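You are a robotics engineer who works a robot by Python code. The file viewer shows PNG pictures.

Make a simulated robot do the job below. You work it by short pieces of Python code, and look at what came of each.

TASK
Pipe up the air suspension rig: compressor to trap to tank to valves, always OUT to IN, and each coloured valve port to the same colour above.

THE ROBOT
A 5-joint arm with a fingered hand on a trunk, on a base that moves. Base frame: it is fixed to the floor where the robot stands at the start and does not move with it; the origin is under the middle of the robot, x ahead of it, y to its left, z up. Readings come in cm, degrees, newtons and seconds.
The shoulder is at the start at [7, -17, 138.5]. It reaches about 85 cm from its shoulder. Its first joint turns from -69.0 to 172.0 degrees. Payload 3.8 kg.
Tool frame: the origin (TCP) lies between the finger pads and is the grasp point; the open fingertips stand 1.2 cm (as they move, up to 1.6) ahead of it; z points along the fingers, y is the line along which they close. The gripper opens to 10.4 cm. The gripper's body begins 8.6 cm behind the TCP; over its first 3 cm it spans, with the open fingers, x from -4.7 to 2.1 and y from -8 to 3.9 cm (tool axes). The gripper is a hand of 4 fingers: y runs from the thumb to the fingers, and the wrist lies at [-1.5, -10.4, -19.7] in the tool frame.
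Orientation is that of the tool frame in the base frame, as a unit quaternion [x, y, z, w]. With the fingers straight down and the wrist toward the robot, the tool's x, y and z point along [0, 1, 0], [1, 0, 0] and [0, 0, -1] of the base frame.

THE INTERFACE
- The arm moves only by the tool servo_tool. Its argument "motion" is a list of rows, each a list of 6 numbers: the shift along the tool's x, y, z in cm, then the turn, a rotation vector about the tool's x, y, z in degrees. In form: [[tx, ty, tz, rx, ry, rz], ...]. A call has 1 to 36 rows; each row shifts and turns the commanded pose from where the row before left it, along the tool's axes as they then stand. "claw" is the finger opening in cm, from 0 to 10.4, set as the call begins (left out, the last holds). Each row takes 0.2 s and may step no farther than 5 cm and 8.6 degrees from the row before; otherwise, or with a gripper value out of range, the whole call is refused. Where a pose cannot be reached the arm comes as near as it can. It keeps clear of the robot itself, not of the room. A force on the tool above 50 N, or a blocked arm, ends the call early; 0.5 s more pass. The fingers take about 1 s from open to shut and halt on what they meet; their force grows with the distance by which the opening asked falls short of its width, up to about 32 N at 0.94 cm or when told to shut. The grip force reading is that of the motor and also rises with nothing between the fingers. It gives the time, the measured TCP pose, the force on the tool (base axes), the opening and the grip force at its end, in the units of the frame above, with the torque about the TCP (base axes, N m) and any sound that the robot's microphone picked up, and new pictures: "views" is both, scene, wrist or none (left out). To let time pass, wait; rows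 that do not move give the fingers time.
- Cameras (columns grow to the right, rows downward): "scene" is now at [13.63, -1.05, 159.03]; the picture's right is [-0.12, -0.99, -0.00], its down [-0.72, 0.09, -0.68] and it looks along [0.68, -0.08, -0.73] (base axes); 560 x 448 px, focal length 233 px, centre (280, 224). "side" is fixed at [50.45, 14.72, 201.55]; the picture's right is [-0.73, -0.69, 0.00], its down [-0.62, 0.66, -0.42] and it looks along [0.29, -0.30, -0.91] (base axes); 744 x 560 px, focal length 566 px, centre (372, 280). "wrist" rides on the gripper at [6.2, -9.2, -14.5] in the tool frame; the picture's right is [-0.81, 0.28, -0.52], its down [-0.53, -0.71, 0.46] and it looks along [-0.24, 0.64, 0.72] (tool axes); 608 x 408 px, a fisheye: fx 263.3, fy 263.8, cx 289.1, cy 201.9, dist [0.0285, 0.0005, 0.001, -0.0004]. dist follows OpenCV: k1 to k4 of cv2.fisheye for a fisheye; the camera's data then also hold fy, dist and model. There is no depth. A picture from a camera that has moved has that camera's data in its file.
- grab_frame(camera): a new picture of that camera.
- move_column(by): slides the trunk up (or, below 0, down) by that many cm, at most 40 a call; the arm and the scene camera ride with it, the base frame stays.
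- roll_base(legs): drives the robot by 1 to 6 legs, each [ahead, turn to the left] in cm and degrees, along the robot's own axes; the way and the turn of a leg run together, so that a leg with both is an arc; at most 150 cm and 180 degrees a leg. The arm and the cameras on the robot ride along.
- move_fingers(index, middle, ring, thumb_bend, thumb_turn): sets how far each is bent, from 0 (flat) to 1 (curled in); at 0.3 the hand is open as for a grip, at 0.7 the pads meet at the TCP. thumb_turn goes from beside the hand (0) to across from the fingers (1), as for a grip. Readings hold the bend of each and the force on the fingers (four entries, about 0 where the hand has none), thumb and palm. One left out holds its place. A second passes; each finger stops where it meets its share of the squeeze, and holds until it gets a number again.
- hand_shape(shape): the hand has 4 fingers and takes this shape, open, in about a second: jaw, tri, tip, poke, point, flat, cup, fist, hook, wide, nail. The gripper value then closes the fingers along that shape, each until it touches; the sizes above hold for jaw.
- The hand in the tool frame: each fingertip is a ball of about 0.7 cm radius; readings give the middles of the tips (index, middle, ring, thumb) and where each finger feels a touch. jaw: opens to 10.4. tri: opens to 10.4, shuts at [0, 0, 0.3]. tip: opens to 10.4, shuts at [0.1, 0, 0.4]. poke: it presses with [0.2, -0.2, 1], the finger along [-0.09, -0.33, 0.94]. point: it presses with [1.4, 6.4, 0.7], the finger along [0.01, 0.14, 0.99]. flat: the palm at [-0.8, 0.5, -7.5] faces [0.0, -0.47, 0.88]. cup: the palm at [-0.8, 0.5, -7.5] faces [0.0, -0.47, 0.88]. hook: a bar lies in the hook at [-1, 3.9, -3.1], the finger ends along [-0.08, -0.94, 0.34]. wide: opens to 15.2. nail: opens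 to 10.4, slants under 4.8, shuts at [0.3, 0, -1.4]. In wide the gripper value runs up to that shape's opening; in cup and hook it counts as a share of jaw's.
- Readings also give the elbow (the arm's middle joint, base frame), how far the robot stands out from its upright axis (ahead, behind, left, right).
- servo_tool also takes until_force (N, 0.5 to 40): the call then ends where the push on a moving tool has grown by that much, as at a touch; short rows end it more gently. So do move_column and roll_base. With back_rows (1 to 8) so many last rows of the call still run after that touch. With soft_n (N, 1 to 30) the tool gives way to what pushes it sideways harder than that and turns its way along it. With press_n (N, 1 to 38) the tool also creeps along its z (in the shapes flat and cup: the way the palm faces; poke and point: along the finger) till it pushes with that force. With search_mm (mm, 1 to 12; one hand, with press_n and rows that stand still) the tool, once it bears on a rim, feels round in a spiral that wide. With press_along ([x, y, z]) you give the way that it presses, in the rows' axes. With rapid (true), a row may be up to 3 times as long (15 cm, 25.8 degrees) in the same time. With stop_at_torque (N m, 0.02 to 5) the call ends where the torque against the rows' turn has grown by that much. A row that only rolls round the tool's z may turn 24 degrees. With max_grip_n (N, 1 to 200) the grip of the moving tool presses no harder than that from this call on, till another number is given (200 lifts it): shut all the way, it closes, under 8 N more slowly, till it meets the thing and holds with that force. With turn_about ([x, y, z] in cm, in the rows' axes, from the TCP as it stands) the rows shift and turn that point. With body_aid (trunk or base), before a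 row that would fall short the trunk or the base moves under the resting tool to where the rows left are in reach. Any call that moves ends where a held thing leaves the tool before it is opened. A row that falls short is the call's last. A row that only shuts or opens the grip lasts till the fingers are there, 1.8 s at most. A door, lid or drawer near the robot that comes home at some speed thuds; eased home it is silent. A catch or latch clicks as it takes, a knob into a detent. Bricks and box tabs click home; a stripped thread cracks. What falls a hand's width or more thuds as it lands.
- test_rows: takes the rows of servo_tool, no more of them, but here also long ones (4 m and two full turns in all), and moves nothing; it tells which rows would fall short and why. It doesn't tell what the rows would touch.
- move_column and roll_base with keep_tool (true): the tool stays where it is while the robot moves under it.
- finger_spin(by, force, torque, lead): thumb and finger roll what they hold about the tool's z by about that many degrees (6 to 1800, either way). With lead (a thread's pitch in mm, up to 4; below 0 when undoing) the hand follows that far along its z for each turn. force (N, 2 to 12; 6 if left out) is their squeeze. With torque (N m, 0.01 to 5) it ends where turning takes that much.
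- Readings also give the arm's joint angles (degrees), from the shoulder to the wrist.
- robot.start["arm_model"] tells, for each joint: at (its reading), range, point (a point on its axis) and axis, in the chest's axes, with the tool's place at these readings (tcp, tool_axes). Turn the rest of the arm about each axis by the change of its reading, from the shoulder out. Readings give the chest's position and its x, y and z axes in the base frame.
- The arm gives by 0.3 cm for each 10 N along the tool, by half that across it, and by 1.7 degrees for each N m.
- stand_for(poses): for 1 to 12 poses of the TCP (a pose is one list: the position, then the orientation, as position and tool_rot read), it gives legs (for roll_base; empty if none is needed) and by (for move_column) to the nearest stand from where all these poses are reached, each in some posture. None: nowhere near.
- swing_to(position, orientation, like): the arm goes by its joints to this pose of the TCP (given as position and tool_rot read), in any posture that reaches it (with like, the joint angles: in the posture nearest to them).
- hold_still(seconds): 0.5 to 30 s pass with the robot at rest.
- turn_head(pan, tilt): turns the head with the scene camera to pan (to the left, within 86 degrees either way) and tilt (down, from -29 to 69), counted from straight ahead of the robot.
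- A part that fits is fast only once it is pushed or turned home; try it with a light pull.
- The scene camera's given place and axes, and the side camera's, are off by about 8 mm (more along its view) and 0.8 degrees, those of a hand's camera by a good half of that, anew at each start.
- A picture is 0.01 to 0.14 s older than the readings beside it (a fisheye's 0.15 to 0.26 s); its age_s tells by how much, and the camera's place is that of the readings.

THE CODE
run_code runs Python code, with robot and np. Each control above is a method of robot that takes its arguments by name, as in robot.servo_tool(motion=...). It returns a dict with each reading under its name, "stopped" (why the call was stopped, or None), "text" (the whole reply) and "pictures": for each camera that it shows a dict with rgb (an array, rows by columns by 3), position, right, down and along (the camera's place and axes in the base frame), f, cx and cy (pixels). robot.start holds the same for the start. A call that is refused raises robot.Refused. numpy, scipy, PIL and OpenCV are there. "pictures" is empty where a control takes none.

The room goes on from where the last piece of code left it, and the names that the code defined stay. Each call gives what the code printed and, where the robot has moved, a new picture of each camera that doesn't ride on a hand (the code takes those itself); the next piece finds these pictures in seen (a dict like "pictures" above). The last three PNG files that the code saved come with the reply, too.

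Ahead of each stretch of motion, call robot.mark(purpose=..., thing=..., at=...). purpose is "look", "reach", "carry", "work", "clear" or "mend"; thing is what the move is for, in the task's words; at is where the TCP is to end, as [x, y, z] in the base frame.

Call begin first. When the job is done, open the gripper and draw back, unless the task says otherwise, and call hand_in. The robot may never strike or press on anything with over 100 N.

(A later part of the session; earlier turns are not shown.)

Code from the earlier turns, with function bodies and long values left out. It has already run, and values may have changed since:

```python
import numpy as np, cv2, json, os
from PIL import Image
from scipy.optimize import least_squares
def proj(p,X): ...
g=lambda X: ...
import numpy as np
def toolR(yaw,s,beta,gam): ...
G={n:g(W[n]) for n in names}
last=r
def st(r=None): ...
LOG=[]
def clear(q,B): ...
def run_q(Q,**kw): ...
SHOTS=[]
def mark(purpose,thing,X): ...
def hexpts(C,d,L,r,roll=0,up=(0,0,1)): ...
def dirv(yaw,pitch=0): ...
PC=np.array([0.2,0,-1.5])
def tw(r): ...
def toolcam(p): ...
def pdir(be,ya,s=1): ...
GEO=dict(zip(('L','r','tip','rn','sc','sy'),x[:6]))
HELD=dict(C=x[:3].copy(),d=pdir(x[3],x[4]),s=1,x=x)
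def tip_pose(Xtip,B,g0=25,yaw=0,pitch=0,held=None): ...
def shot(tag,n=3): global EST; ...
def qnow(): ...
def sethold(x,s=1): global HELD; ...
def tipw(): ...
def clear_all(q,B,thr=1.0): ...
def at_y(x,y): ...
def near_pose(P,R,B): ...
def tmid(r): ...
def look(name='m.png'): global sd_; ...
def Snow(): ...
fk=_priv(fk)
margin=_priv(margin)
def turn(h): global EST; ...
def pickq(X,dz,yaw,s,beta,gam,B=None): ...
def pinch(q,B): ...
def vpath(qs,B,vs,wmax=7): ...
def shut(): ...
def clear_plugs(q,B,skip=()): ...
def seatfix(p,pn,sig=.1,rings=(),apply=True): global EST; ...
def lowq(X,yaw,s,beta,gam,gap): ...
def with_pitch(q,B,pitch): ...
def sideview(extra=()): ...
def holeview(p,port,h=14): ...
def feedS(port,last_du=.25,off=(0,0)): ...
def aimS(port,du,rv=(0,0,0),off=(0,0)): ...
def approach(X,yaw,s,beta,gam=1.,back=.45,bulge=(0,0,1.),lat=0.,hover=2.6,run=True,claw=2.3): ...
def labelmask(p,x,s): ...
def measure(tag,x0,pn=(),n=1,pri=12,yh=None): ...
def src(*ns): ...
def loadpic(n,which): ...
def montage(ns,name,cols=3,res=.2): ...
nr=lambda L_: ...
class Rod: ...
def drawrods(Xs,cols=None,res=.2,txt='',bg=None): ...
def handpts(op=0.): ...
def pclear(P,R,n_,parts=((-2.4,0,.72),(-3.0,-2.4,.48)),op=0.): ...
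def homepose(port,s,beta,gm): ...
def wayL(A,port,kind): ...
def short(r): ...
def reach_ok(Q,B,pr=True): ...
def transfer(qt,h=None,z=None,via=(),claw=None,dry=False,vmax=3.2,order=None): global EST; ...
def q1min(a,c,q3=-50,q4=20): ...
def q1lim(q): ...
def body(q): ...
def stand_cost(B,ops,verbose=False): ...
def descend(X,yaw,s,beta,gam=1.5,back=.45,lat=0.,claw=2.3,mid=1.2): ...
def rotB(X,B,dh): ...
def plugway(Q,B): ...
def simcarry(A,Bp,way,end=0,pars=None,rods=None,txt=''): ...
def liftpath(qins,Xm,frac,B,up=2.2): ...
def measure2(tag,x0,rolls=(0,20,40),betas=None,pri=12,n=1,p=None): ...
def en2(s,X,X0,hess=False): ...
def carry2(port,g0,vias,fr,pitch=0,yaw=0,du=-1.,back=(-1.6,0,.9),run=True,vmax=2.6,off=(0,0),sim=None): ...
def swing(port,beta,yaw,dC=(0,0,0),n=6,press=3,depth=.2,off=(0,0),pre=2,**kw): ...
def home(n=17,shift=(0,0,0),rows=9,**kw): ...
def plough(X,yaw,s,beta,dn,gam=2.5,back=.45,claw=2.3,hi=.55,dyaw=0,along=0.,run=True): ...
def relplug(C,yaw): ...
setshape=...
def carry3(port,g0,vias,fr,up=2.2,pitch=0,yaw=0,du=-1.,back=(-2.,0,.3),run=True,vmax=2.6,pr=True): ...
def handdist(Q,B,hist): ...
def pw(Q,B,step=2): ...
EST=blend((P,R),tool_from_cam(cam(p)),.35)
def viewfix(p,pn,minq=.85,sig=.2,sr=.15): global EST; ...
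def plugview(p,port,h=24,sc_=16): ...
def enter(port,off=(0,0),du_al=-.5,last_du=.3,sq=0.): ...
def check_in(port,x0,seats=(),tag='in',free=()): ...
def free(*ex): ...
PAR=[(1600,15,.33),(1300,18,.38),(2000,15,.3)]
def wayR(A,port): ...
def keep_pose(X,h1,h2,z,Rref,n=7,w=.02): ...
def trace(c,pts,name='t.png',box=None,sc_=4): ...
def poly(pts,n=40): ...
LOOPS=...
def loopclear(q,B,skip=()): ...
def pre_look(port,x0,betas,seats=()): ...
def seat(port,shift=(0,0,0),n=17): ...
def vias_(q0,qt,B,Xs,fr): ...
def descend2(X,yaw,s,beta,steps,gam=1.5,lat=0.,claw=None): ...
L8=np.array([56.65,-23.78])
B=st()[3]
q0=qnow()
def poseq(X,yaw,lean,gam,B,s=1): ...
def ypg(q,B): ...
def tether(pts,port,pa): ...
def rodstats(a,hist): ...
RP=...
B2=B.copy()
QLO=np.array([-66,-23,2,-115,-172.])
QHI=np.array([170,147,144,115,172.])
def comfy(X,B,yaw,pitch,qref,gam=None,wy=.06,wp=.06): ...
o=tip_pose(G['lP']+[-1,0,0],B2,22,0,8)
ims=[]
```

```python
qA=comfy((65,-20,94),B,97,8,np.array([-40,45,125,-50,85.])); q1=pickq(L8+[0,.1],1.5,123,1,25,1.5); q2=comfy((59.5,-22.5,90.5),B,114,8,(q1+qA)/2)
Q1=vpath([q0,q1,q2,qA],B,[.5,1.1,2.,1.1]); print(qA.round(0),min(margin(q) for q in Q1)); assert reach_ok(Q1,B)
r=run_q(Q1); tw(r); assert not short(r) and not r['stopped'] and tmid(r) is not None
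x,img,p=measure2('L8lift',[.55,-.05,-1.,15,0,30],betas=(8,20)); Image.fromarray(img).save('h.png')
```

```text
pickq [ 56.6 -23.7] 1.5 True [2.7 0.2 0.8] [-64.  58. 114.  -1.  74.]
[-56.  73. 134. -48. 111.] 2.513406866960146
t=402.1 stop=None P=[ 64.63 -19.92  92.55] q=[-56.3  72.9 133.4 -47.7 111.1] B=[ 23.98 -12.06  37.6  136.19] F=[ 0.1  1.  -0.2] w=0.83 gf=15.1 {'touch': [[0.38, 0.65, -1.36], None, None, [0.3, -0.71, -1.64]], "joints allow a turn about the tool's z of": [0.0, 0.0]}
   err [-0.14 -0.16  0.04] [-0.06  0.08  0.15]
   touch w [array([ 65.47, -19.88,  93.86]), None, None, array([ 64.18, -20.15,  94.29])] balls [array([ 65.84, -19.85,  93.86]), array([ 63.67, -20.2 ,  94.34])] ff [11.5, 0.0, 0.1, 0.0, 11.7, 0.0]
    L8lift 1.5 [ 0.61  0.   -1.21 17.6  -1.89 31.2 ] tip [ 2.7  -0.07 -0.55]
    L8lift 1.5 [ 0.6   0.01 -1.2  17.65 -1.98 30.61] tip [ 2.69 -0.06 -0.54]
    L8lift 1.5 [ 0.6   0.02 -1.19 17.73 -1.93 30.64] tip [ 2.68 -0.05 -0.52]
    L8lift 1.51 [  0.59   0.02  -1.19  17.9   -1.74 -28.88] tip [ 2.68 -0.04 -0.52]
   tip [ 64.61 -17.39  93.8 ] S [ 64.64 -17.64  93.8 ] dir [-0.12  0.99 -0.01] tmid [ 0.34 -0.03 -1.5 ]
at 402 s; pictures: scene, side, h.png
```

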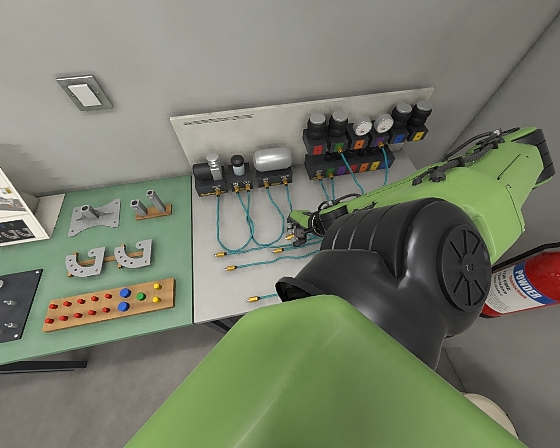

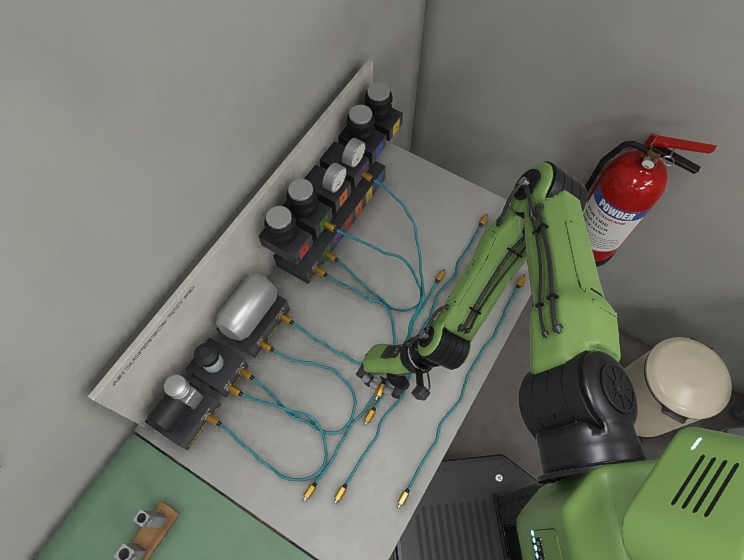

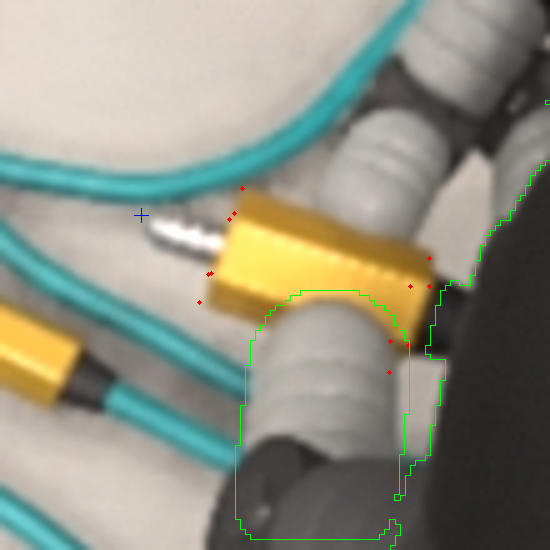

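```python
r=turn(3); tw(r)
x,img,p=measure2('L8turn',x,rolls=(0,30),betas=(10,20)); Image.fromarray(img).save('h.png'); look()
```

```text
base -34.6 (8.03, 2, 0)
t=404.3 stop=None P=[ 53.02 -41.75  92.49] q=[-56.3  72.7 133.3 -47.5 110.9] B=[ 24.07 -12.09   2.75 136.29] F=[ 0.5  0.5 -0.1] w=0.82 gf=14.7 {'touch': [[0.28, 0.54, -1.39], None, None, [0.34, -0.7, -1.64]]}
   touch w [array([ 53.59, -42.23,  93.81]), None, None, array([ 52.55, -41.65,  94.24])] balls [array([ 54.06, -42.38,  93.8 ]), array([ 52.08, -41.42,  94.28])] ff [11.5, 0.1, 0.1, 0.0, 11.5, 0.1]
    L8turn 0.63 [ 0.59  0.   -1.21 19.34 -3.96 26.66] tip [ 2.65 -0.15 -0.49]
    L8turn 0.63 [ 0.59 -0.   -1.22 19.41 -3.92 26.6 ] tip [ 2.65 -0.15 -0.49]
    L8turn 0.65 [ 0.54  0.04 -1.16 21.03 -2.83 26.18] tip [ 2.58 -0.06 -0.37]
    L8turn 0.65 [ 0.53  0.04 -1.15 21.39 -2.6  26.14] tip [ 2.57 -0.05 -0.36]
   tip [ 54.22 -39.65  93.67] S [ 54.11 -39.87  93.68] dir [ 0.43  0.9  -0.04] tmid [ 0.31 -0.08 -1.51]
[([91.49, 1.6], 1.0, 88), ([91.46, -5.51], 1.0, 89), ([67.85, -50.95], 90.0, 59), ([67.06, 2.54], 86.0, 98), ([66.18, -69.33], 93.0, 52), ([64.91, -15.84], 90.0, 87), ([61.91, -53.83], 91.0, 62), ([61.87, -0.32], 90.0, 93), ([53.25, -45.1], 67.0, 74), ([51.73, -59.41], 92.0, 60), ([51.17, -6.03], 99.0, 44)]
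at 404 s; pictures: scene, side, h.png, m.png
```

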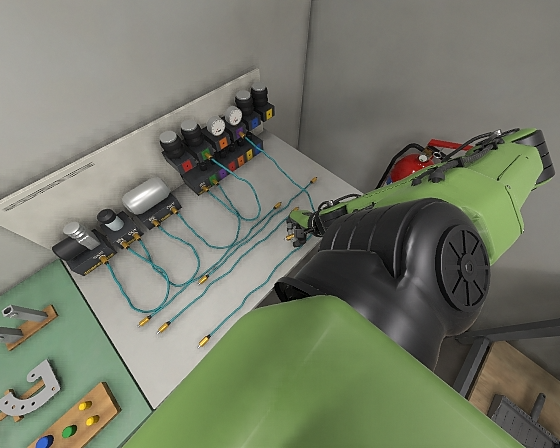

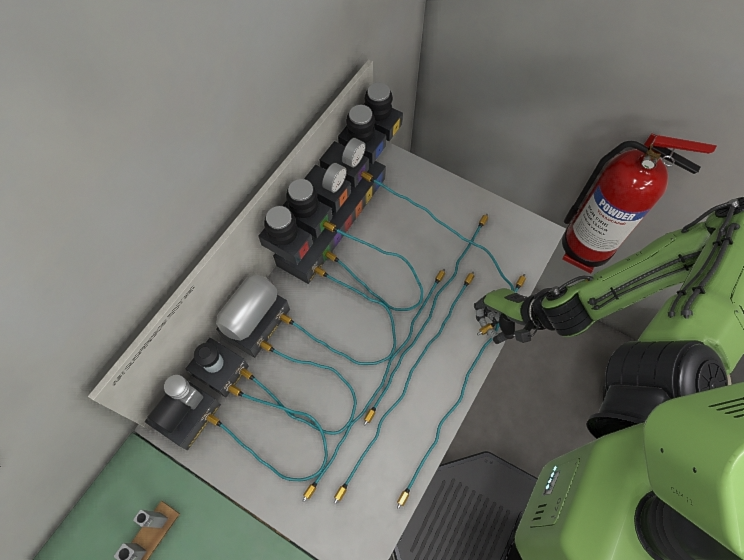

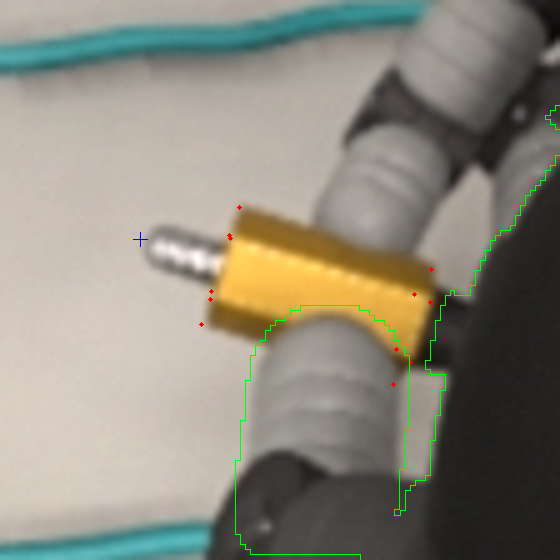

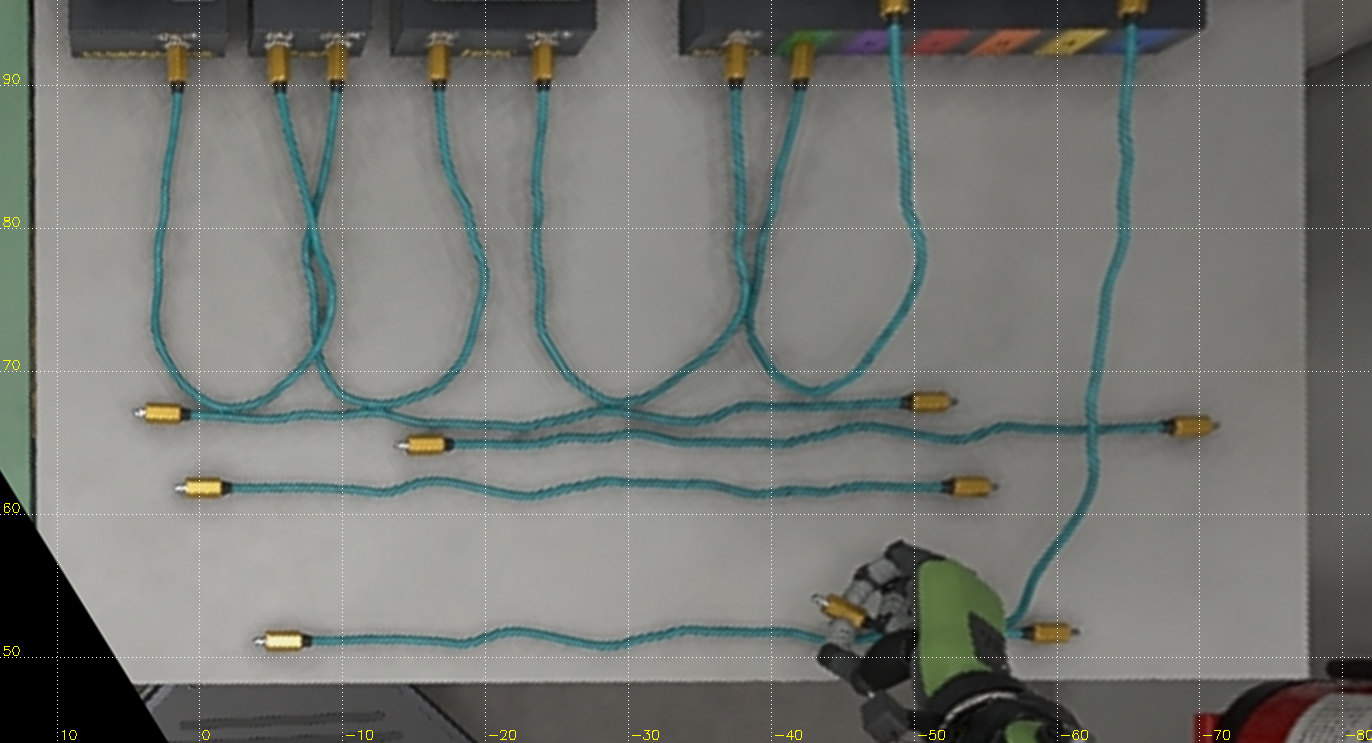

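```python
sethold(at_y(x,-.05),1); B=st()[3]; q0=qnow()
def carry4(port,g0,way,pitch=3,du=-1.,run=True,skip='',vs=None):
    B=st()[3]; q0=qnow(); o=tip_pose(G[port]+[du,0,0],B,g0,0,pitch); oe=tip_pose(G[port]+[1,0,0],B,o['gam'],0,pitch)
    print('   gam',round(o['gam'],1),'lean',round(np.degrees(np.arcsin(o['R'][0,2])),1),o['q'].round(0),'home',oe['q'].round(0),clear_all(oe['q'],B,1.),clear_plugs(oe['q'],B))
    vq=[comfy(X_,B,y_,pitch+4,q0+(o['q']-q0)*f) for X_,y_,f in way]
    Q=vpath([q0]+vq+[o['q']],B,vs or [.9]+[2.4]*(len(vq)-2)+[2.,1.2,.5])
    m=min(clear(q,B) for q in Q); mp=min((clear_plugs(q,B) for q in Q),key=lambda a:a[0]); ok=reach_ok(Q,B)
    print('   rows',len(Q),m,mp,'margin',round(min(margin(q) for q in Q),1),ok,'loops',[(loopclear(q,B,skip=skip)[:2]) for q in Q[::-2][::-1]]); print('  ',[ypg(q,B) for q in Q[::3]])
    if not run: return Q
    assert m[0]>.3 and mp[0]>0 and ok
    r=run_q(Q+[Q[-1]]); tw(r); return r
WAY=(((68,-49,99.5),28,.35),((82,-50.5,98.5),6,.7),((86.3,-48.7,91.3),0,.9))
r=carry4('lP',21,WAY,skip='P')
x,p=pre_look('lP',HELD['x'],(14,24),seats=['lG','vIN'])
```

```text
gam 23.2 lean 22.1 [ 34.  17.  51. -69.  99.] home [ 40.  17.  41. -64.  97.] [(2, 0, 0.69), (9, 9, 0.64), (17, 12, 0.13)] (-0.52, 'uG', [-1.5, -6.5, -15.0])
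   rows 31 (0.75, 2, 0) (0.72, 'uG', [-1.5, -6.5, -15.0]) margin 10.6 True loops [(10.9, 'G'), (10.2, 'G'), (9.4, 'G'), (8.6, 'G'), (7.9, 'G'), (7.0, 'G'), (5.4, 'G'), (4.1, 'G'), (2.9, 'G'), (1.9, 'G'), (2.1, 'G'), (2.0, 'G'), (0.7, 'G'), (-0.1, 'G'), (-1.2, 'G'), (-1.9, 'G')]
   [[62, -2, 6], [55, -2, 2], [46, -1, -2], [36, 3, -4], [24, 9, -3], [14, 10, 1], [6, 7, 10], [2, 7, 16], [0, 7, 19], [0, 5, 22], [0, 3, 23]]
t=411.7 stop=None P=[ 89.04 -45.38  86.1 ] q=[ 34.1  17.5  51.5 -69.1  98.7] B=[ 24.01 -12.1    2.81 136.29] F=[-0.5 -0.3  0.8] w=0.79 gf=14.6 {'touch': [[0.42, 0.54, -1.31], None, None, [0.37, -0.8, -1.59]], "joints allow a turn about the tool's z of": [10.0, -10.0]}
   err [ 0.03  0.11 -0.06] [-0.07 -0.02  0.07]
   touch w [array([ 88.91, -46.42,  87.15]), None, None, array([ 88.82, -45.28,  87.9 ])] balls [array([ 88.77, -46.78,  87.14]), array([ 88.79, -44.79,  87.96])] ff [12.1, 0.0, 0.1, 0.0, 10.9, 0.0]
Traceback (most recent call last):
  File "code262", line 14, in <module>
    x,p=pre_look('lP',HELD['x'],(14,24),seats=['lG','vIN'])
        ~~~~~~~~^^^^^^^^^^^^^^^^^^^^^^^^^^^^^^^^^^^^^^^^^^^
  File "code243", line 3, in pre_look
    if len(fr_)>=2: viewfix(p,fr_)
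                    ~~~~~~~^^^^^^^
  File "code231", line 14, in viewfix
    so=least_squares(f,np.zeros(6)); EST=mk(so.x); sd=np.sqrt(np.diag(np.linalg.inv(so.jac.T@so.jac)))
  File "code231", line 13, in f
    def f(z): c=cam_from_tool(*mk(z),None); return np.r_[z[:3]/sig,z[3:]/sr,np.concatenate([(proj(c,G[n_])-uv)/.3 for n_,uv in ob])]
                                                                            ~~~~~~~~~~~~~~^^^^^^^^^^^^^^^^^^^^^^^^^^^^^^^^^^^^^^^^^
ValueError: need at least one array to concatenate
at 412 s; pictures: scene, side
```

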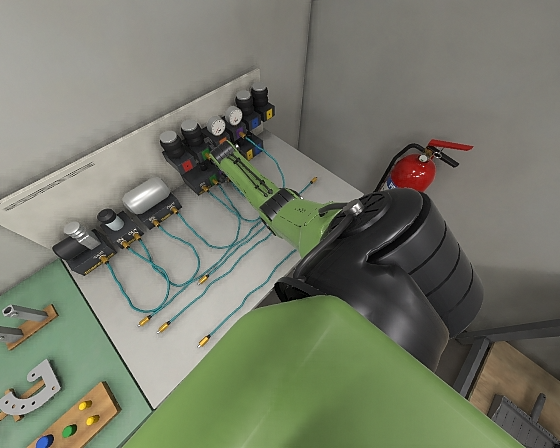

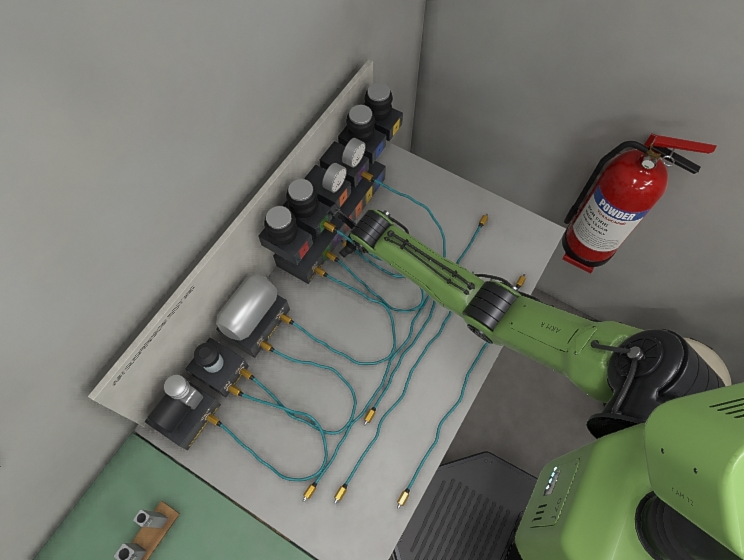

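```python
def pre_look(port,x0,betas,seats=(),rolls=(0,20,40),p=None):
    p=p or shot(port+' pre',1); fr_=free(port)
    if not seats and len(fr_)>=2: viewfix(p,fr_)
    x,img,p=measure2(port+' pre',x0,rolls=rolls,betas=betas,p=p); t=tmid(last)
    ims=seatfix(p,seats) if seats else []
    if t is not None: x=at_y(x,.6*(t[1]-.02)+.4*min(x[1],t[1]+.05)); sethold(x,HELD['s'])
    print('   hold',x,'tip-port',tipw()-G[port],'S',Snow()-G[port],'dir',EST[1]@HELD['d'])
    Image.fromarray(np.hstack([plugview(p,port,h=32,sc_=10),cv2.resize(img,(640,640))])).save('h.png'); Image.fromarray(np.clip(p['rgb']*1.3,0,255).astype(np.uint8)).resize((1216,816),Image.LANCZOS).save('w.png')
    if ims: Image.fromarray(np.hstack(ims)).save('s.png')
    return x,p
x,p=pre_look('lP',HELD['x'],(14,24),seats=['lG','vIN'],p=SHOTS[-1])
```

```text
lP pre 3.05 [ 0.45 -0.14 -1.25 21.19 18.69  3.98] tip [ 2.38  0.56 -0.5 ]
    lP pre 3.06 [ 0.44 -0.15 -1.27 22.82 19.33  3.13] tip [ 2.35  0.57 -0.47]
    lP pre 3.17 [ 0.45 -0.17 -1.29 22.35 19.06  2.8 ] tip [ 2.37  0.55 -0.5 ]
    lP pre 3.18 [ 0.45 -0.18 -1.3  23.08 19.93  3.76] tip [ 2.34  0.57 -0.49]
   tip [ 90.96 -46.58  87.12] S [ 90.73 -46.49  87.15] dir [ 0.93 -0.34 -0.13] tmid [ 0.4  -0.13 -1.45]
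   seat lG [-0.19 -0.13 -0.03] roll 40 cost 2.11
   seat vIN [ 0.33 -0.28 -0.09] roll 32 cost 0.02
   seatfix [-0.07  0.16  0.16]
   hold [ 0.45 -0.15 -1.26 21.19 18.69  3.98] tip-port [-1.39 -0.4  -0.3 ] S [-1.63 -0.31 -0.27] dir [ 0.93 -0.34 -0.13]
at 412 s; pictures: h.png, w.png, s.png
```

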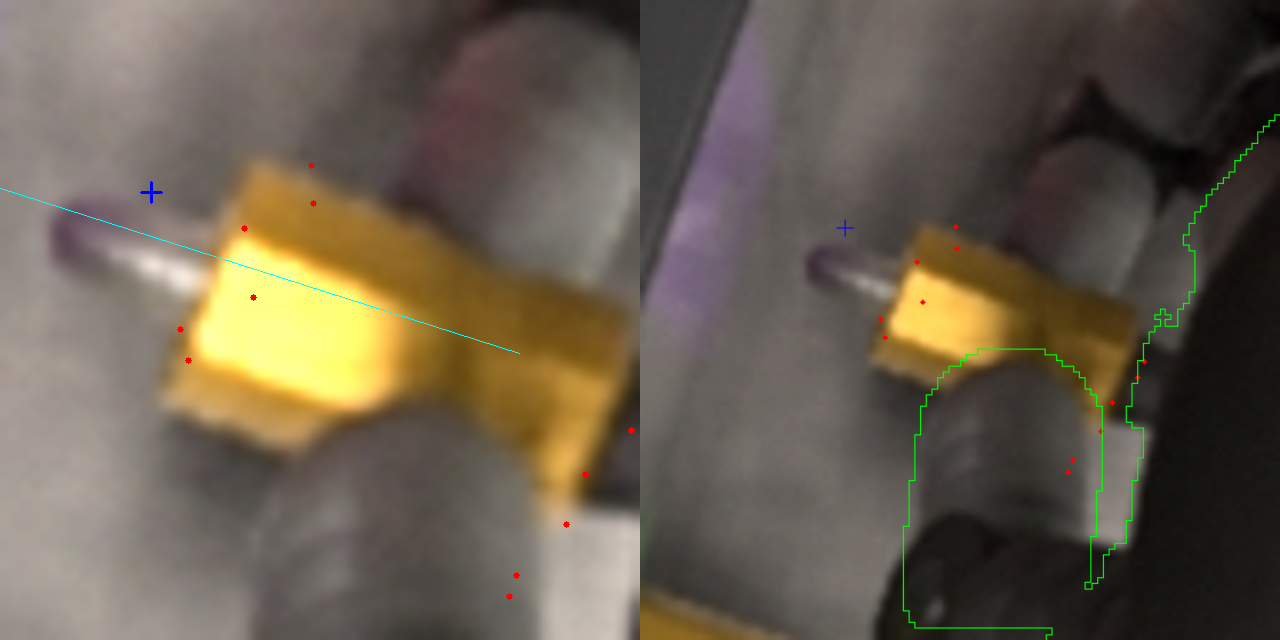

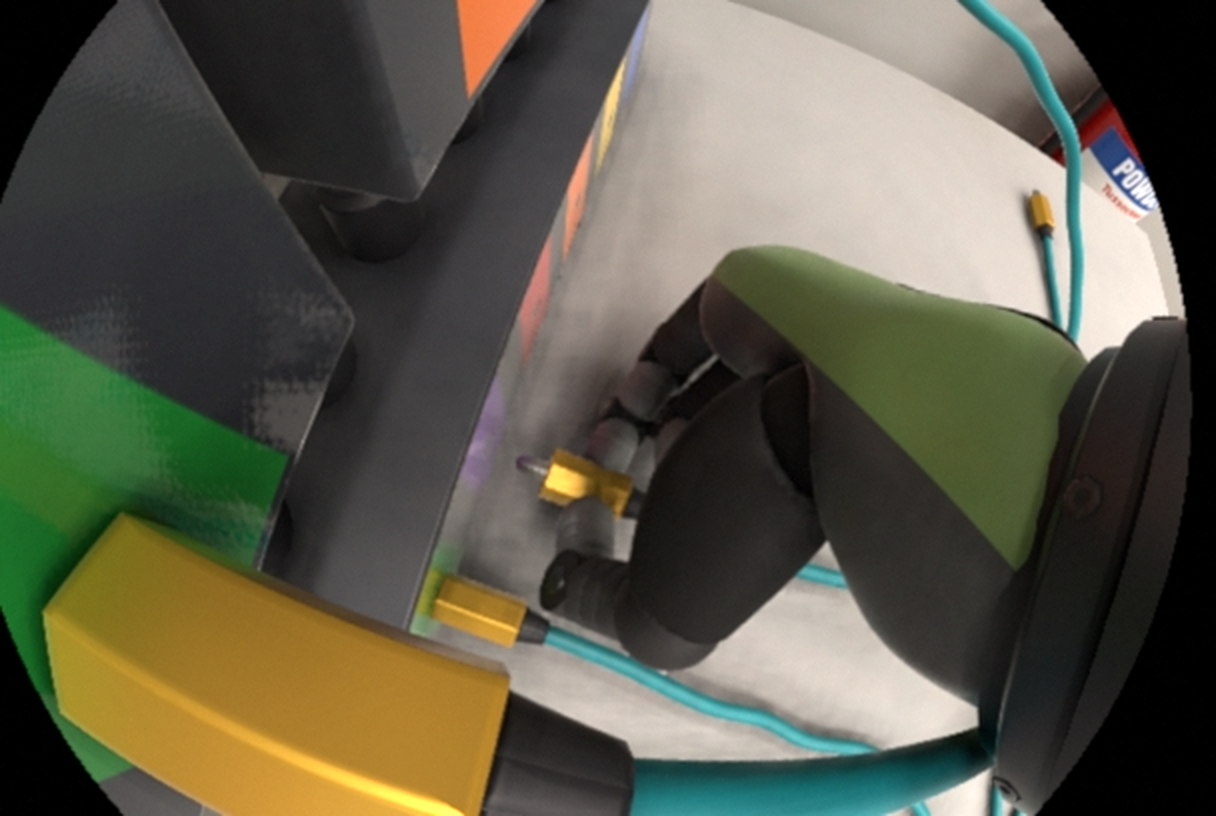

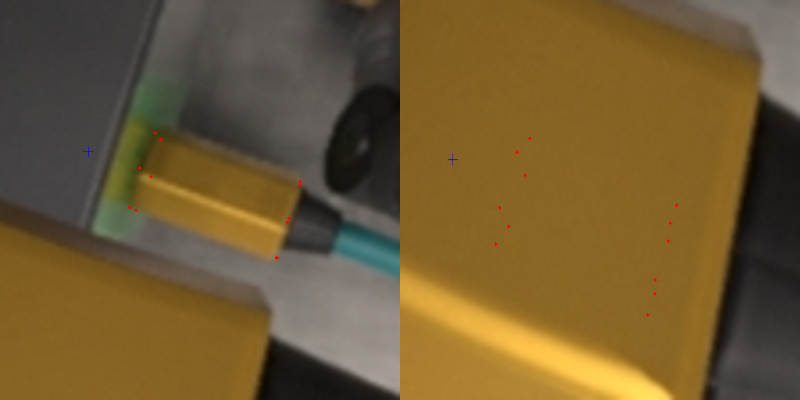

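```python
EST=p['est']; xg=at_y(np.array([.59,0.,-1.21,19.34,-3.96,26.66]),-.05); sethold(xg,1)
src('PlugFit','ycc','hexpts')
def toolview(p,x,box=(255,215,325,270),sc_=14,gain=1.5):
    c=toolcam(p); s=HELD['s']; d=pdir(x[3],x[4],s); C=np.array(x[:3]); im=np.array(Image.fromarray(np.clip(p['rgb']*gain,0,255).astype(np.uint8)).crop(box).resize(((box[2]-box[0])*sc_,(box[3]-box[1])*sc_),Image.BICUBIC)); f=lambda X:tuple(int(round(v)) for v in (proj(c,X)-box[:2])*sc_)
    for X in hexpts(C,d,GEO['L'],GEO['r'],x[5],(0,0,-1)): cv2.circle(im,f(X),3,(255,0,0),-1)
    S=C+d*(GEO['tip']-.25); cv2.circle(im,f(S),int(.25*c['f']/np.linalg.norm(S-c['position'])*sc_),(0,0,255),1); return im
Image.fromarray(np.vstack([toolview(SHOTS[-2],xg,gain=1.),toolview(p,xg)])).save('h.png')
```

```text
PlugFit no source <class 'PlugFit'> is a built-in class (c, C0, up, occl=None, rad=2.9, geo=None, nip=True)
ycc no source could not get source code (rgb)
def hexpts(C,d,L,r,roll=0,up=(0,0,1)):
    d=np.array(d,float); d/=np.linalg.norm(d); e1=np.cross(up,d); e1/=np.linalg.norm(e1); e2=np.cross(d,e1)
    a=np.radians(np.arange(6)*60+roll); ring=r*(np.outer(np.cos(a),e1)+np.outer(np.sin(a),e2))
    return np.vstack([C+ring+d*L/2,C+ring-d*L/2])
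at 412 s; pictures: h.png
```

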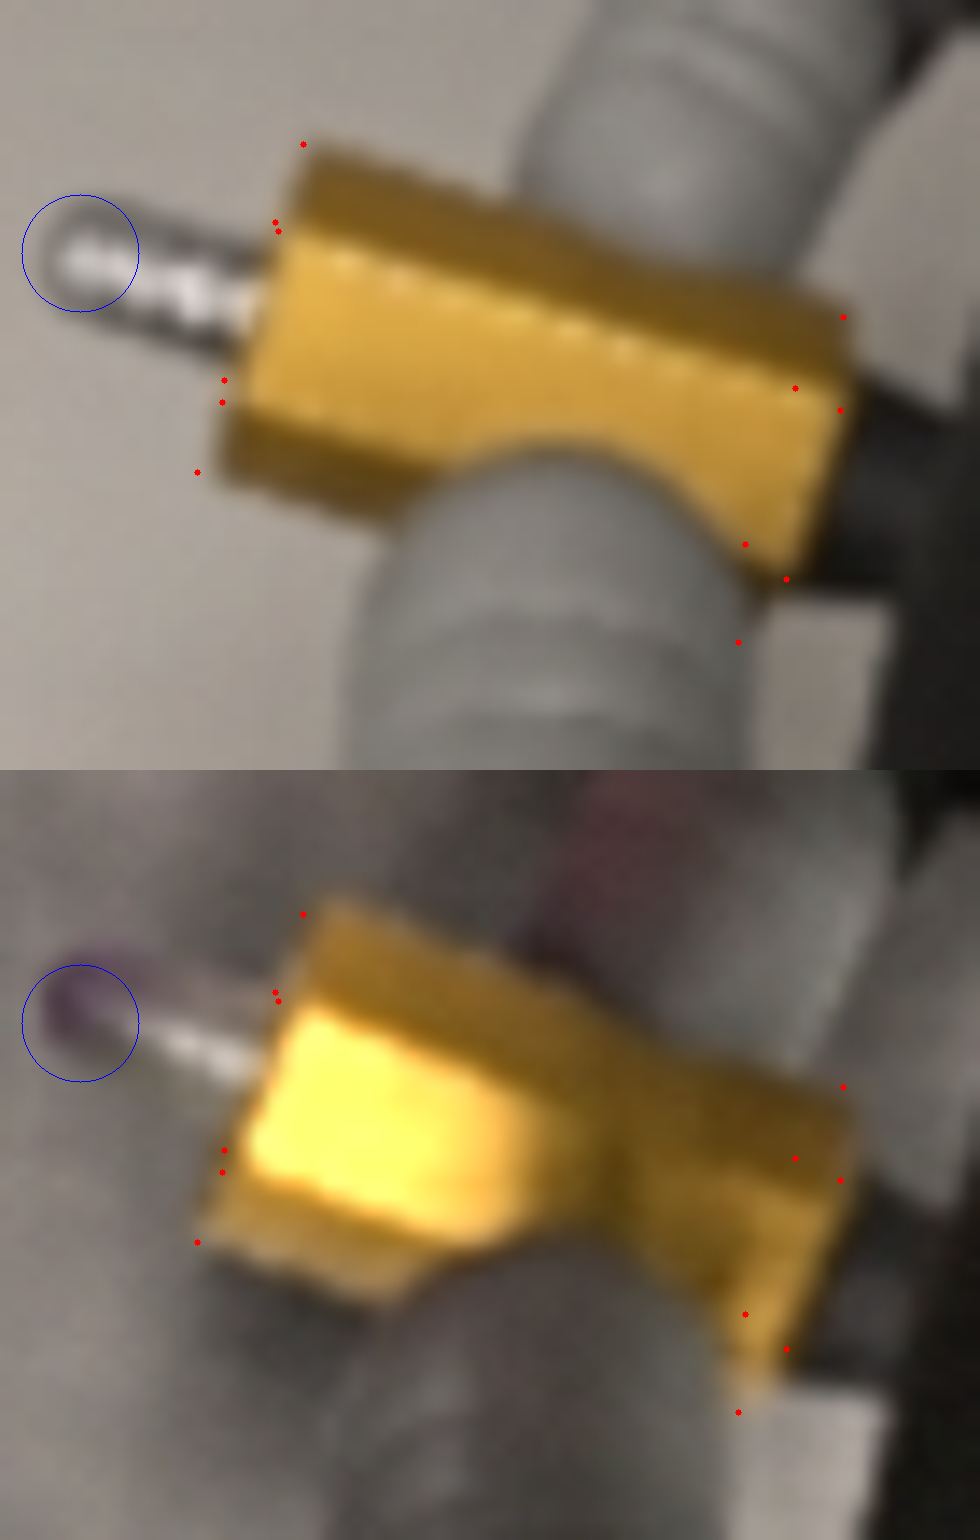

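```python
def manual(p,x0,ball=None,front=None,rear=None,box=(255,215),sc_=14,y=None,sb=3.):
    c=toolcam(p); s=HELD['s']; x0=np.array(x0,float); y=tmid(last)[1] if y is None else y
    def res(z):
        d=pdir(z[3],z[4],s); r=[[(z[1]-y)/.03,(z[3]-x0[3])/sb]]
        for uv,t,sg in ((ball,GEO['tip']-.25,.4),(front,GEO['L']/2,.5),(rear,-GEO['L']/2,.5)):
            if uv is not None: r.append((proj(c,z[:3]+d*t)-(np.array(uv)/sc_+box))/sg)
        return np.concatenate(r)
    so=least_squares(res,x0[:5]); x=np.r_[so.x,x0[5]]; sethold(x,s); print('   manual',x,'cost',round(so.cost,2),'tip',x[:3]+HELD['d']*GEO['tip']); return x
x=manual(p,xg,(92,232),(263,300),(800,488),y=-.1)
ims=seatfix(p,['lG'],sig=.15); print(tipw()-G['lP'],Snow()-G['lP'],EST[1]@HELD['d'])
Image.fromarray(np.hstack([plugview(p,'lP',h=40,sc_=8)])).save('h.png')
```

```text
manual [ 0.63 -0.1  -1.41 19.03 -1.68 26.66] cost 0.27 tip [ 2.7  -0.16 -0.69]
   seat lG [-0.19 -0.13 -0.03] roll 40 cost 2.11
   seatfix [0.18 0.12 0.03]
[-0.88  0.1   0.11] [-1.13  0.11  0.1 ] [ 1.   -0.04  0.04]
at 412 s; pictures: h.png
```

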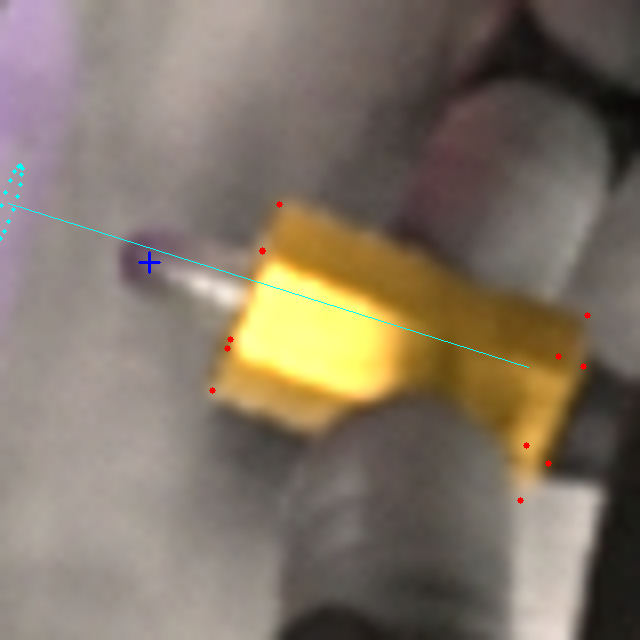

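```python
mark('work','plug into the purple valve port',EST[0]+[1.9,0,0])
r=enter('lP',sq=.4,last_du=.4)
p=shot('lP in',1); ims=seatfix(p,['lG'],sig=.15); print(tipw()-G['lP'],Snow()-G['lP'])
Image.fromarray(np.vstack([toolview(p,x,box=(240,210,325,265),sc_=12)])).save('h.png'); Image.fromarray(plugview(p,'lP',h=40,sc_=8)).save('s.png')
```

```text
clear [(2, 0, 0.65), (17, 12, 0.28)] (-0.41, 'uG', [-1.5, -6.5, -15.0]) dir [ 1.   -0.02  0.03] [ 40.  17.  42. -66.  96.] body 31.9
t=414.0 stop=stopped in row 9: the force on the tool changed by as much as was asked; the commanded pose now lies on the row's line, as far along as the tool got P=[ 90.11 -45.5   86.08] q=[ 38.3  17.2  44.2 -66.6  96.8] B=[ 23.99 -12.16   2.8  136.18] F=[-2.8 -1.3 -1.4] w=0.81 gf=31.4 {'touch': [[0.49, 0.57, -1.42], None, None, [0.35, -0.7, -1.62]], "joints allow a turn about the tool's z of": [20.0, 0.0], 'stopped in row 9': "the force on the tool changed by as much as was asked; the commanded pose now lies on the row's line, as far along as the tool got"}
   err [-0.48 -0.07 -0.02] [-0.2  -0.03  0.04]
   touch w [array([ 90.04, -46.62,  87.22]), None, None, array([ 89.88, -45.51,  87.87])] balls [array([ 89.88, -46.91,  87.11]), array([ 89.88, -45.03,  88.06])] ff [29.5, 0.0, 0.1, 0.0, 25.6, 0.0]
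   S-port [-0.14 -0.06 -0.02]
   seat lG [-0.13 -0.06 -0.01] roll 24 cost 1.5
   seatfix [0.12 0.06 0.01]
[ 0.22  0.03 -0.04] [-0.03  0.04 -0.05]
at 414 s; pictures: scene, side, h.png, s.png
```

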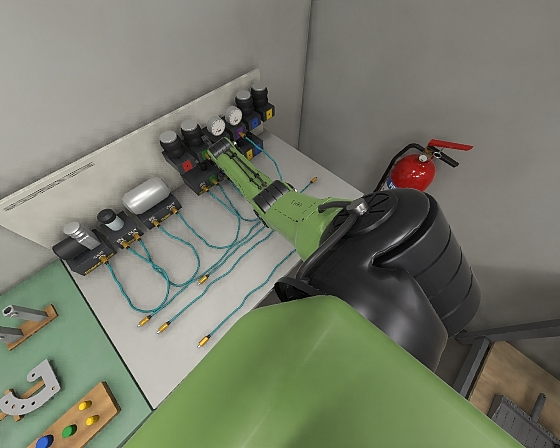

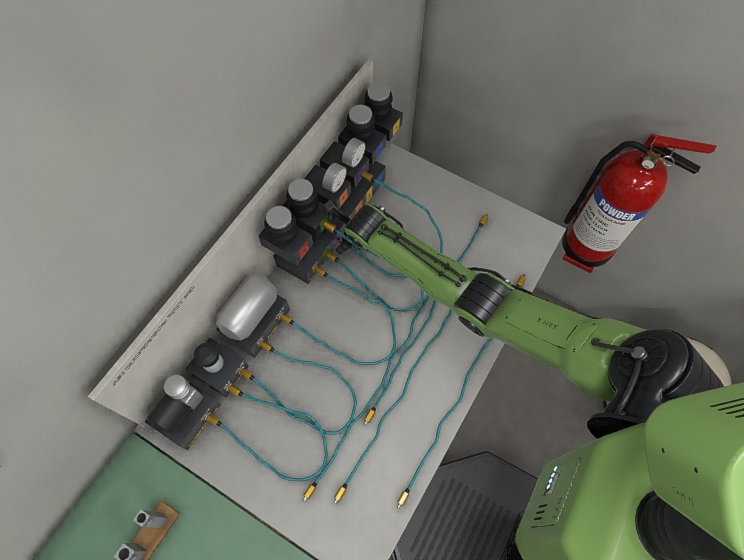

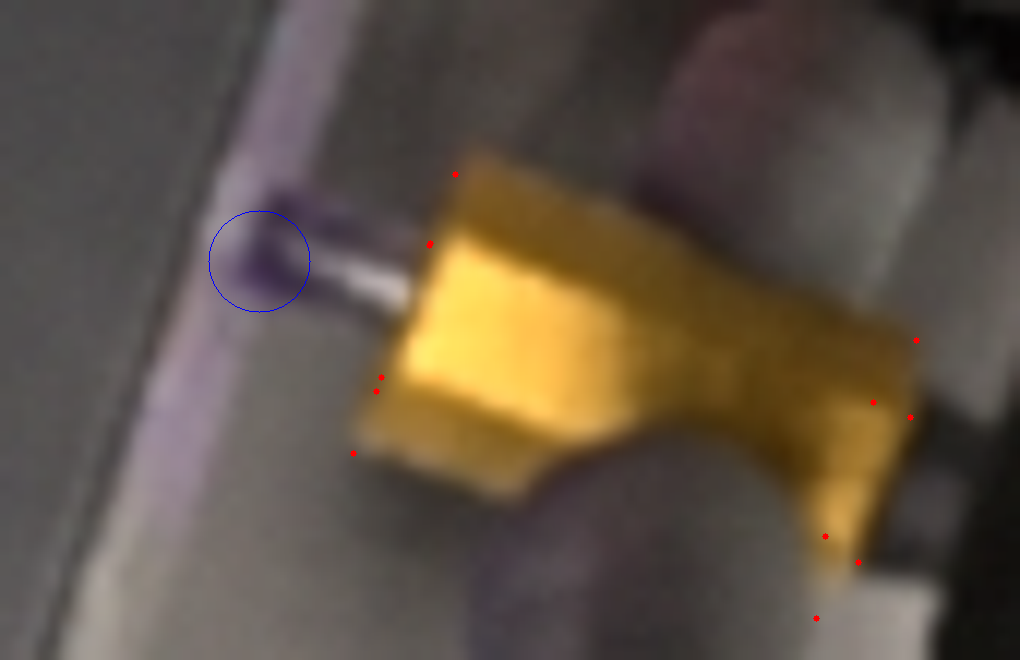

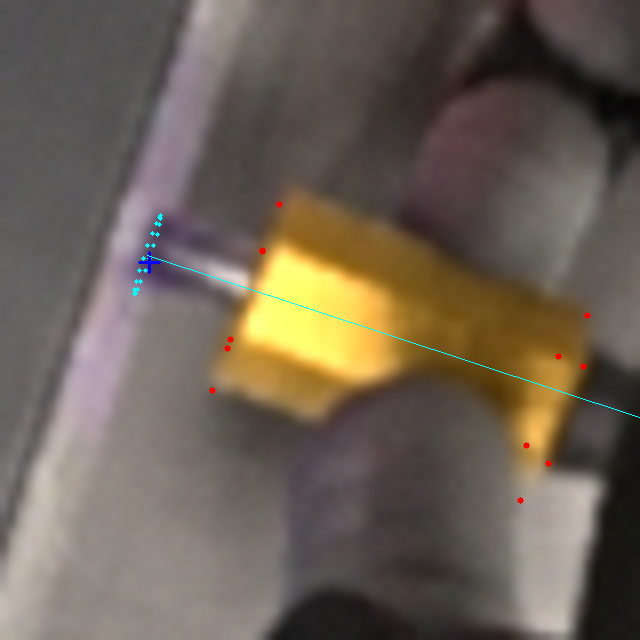

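```python
r=seat('lP',(0,-.02,-.02)); print(r.get('snapped'))
```

```text
t=415.3 stop=None P=[ 90.52 -45.53  86.09] q=[ 39.6  17.1  41.7 -65.4  96.4] B=[ 23.93 -11.97   2.8  136.21] F=[-6.2 -1.  -0.2] w=0.81 gf=32.1 {'mean force': [-6.39, -1.84, -0.22], 'touch': [[0.41, 0.54, -1.42], None, None, [0.26, -0.72, -1.65]], "joints allow a turn about the tool's z of": [10.0, 0.0]}
   touch w [array([ 90.37, -46.62,  87.22]), None, None, array([ 90.2 , -45.53,  87.88])] balls [array([ 90.29, -46.94,  87.12]), array([ 90.29, -45.07,  88.07])] ff [29.2, 0.1, 0.0, 0.0, 26.4, 0.0]
   sank 0.41 None
t=417.1 stop=None P=[ 90.74 -45.6   85.96] q=[ 41.7  17.   37.4 -63.1  96.2] B=[ 23.65 -12.     2.79 136.23] F=[-17.6   0.5   1.3] w=0.77 gf=32.6 {'mean force': [-15.12, -2.95, 0.88], 'touch': [[0.33, 0.61, -1.54], None, None, [0.1, -0.71, -1.64]], "joints allow a turn about the tool's z of": [0.0, -10.0]}
   touch w [array([ 90.47, -46.78,  87.13]), None, None, array([ 90.27, -45.58,  87.69])] balls [array([ 90.51, -47.01,  86.98]), array([ 90.31, -45.2 ,  87.8 ])] ff [28.3, 0.0, 0.1, 0.0, 29.0, 0.1]
None
at 417 s; pictures: scene, side
```

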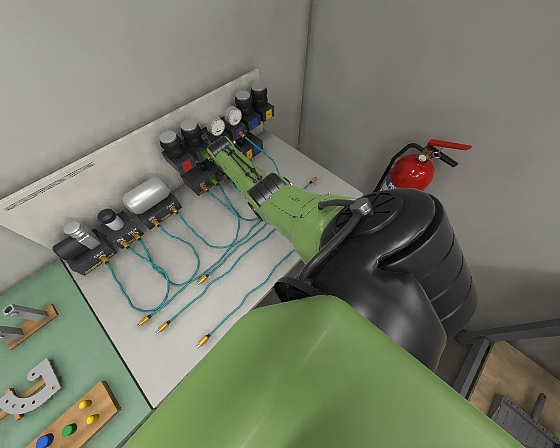

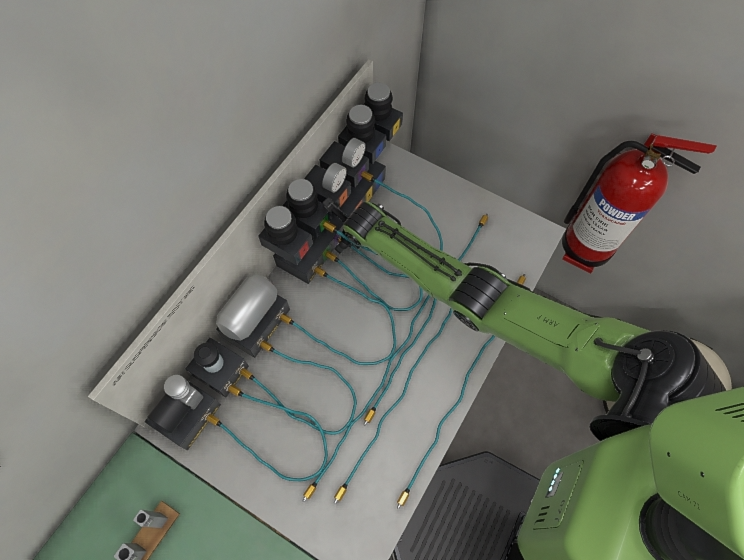

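```python
print('torque',g(last['wrist_torque']),[g(r_['wrist_torque']).round(2) for r_ in LOG[-3:]])
p=shot('lP home',2); ims=seatfix(p,['lG'],sig=.15); print(tipw()-G['lP'])
Image.fromarray(toolview(p,x,box=(240,210,325,265),sc_=12)).save('h.png'); Image.fromarray(np.clip(p['rgb']*1.3,0,255).astype(np.uint8)).resize((1216,816),Image.LANCZOS).save('w.png')
```

```text
torque [ 0.02 -0.45 -0.07] [array([ 0.11, -0.1 ,  0.03]), array([ 0.08, -0.23, -0.01]), array([ 0.02, -0.45, -0.07])]
   seat lG [-0.09 -0.04 -0.  ] roll 24 cost 0.97
   seatfix [0.08 0.04 0.  ]
[ 0.84 -0.14 -0.1 ]
at 417 s; pictures: h.png, w.png
```

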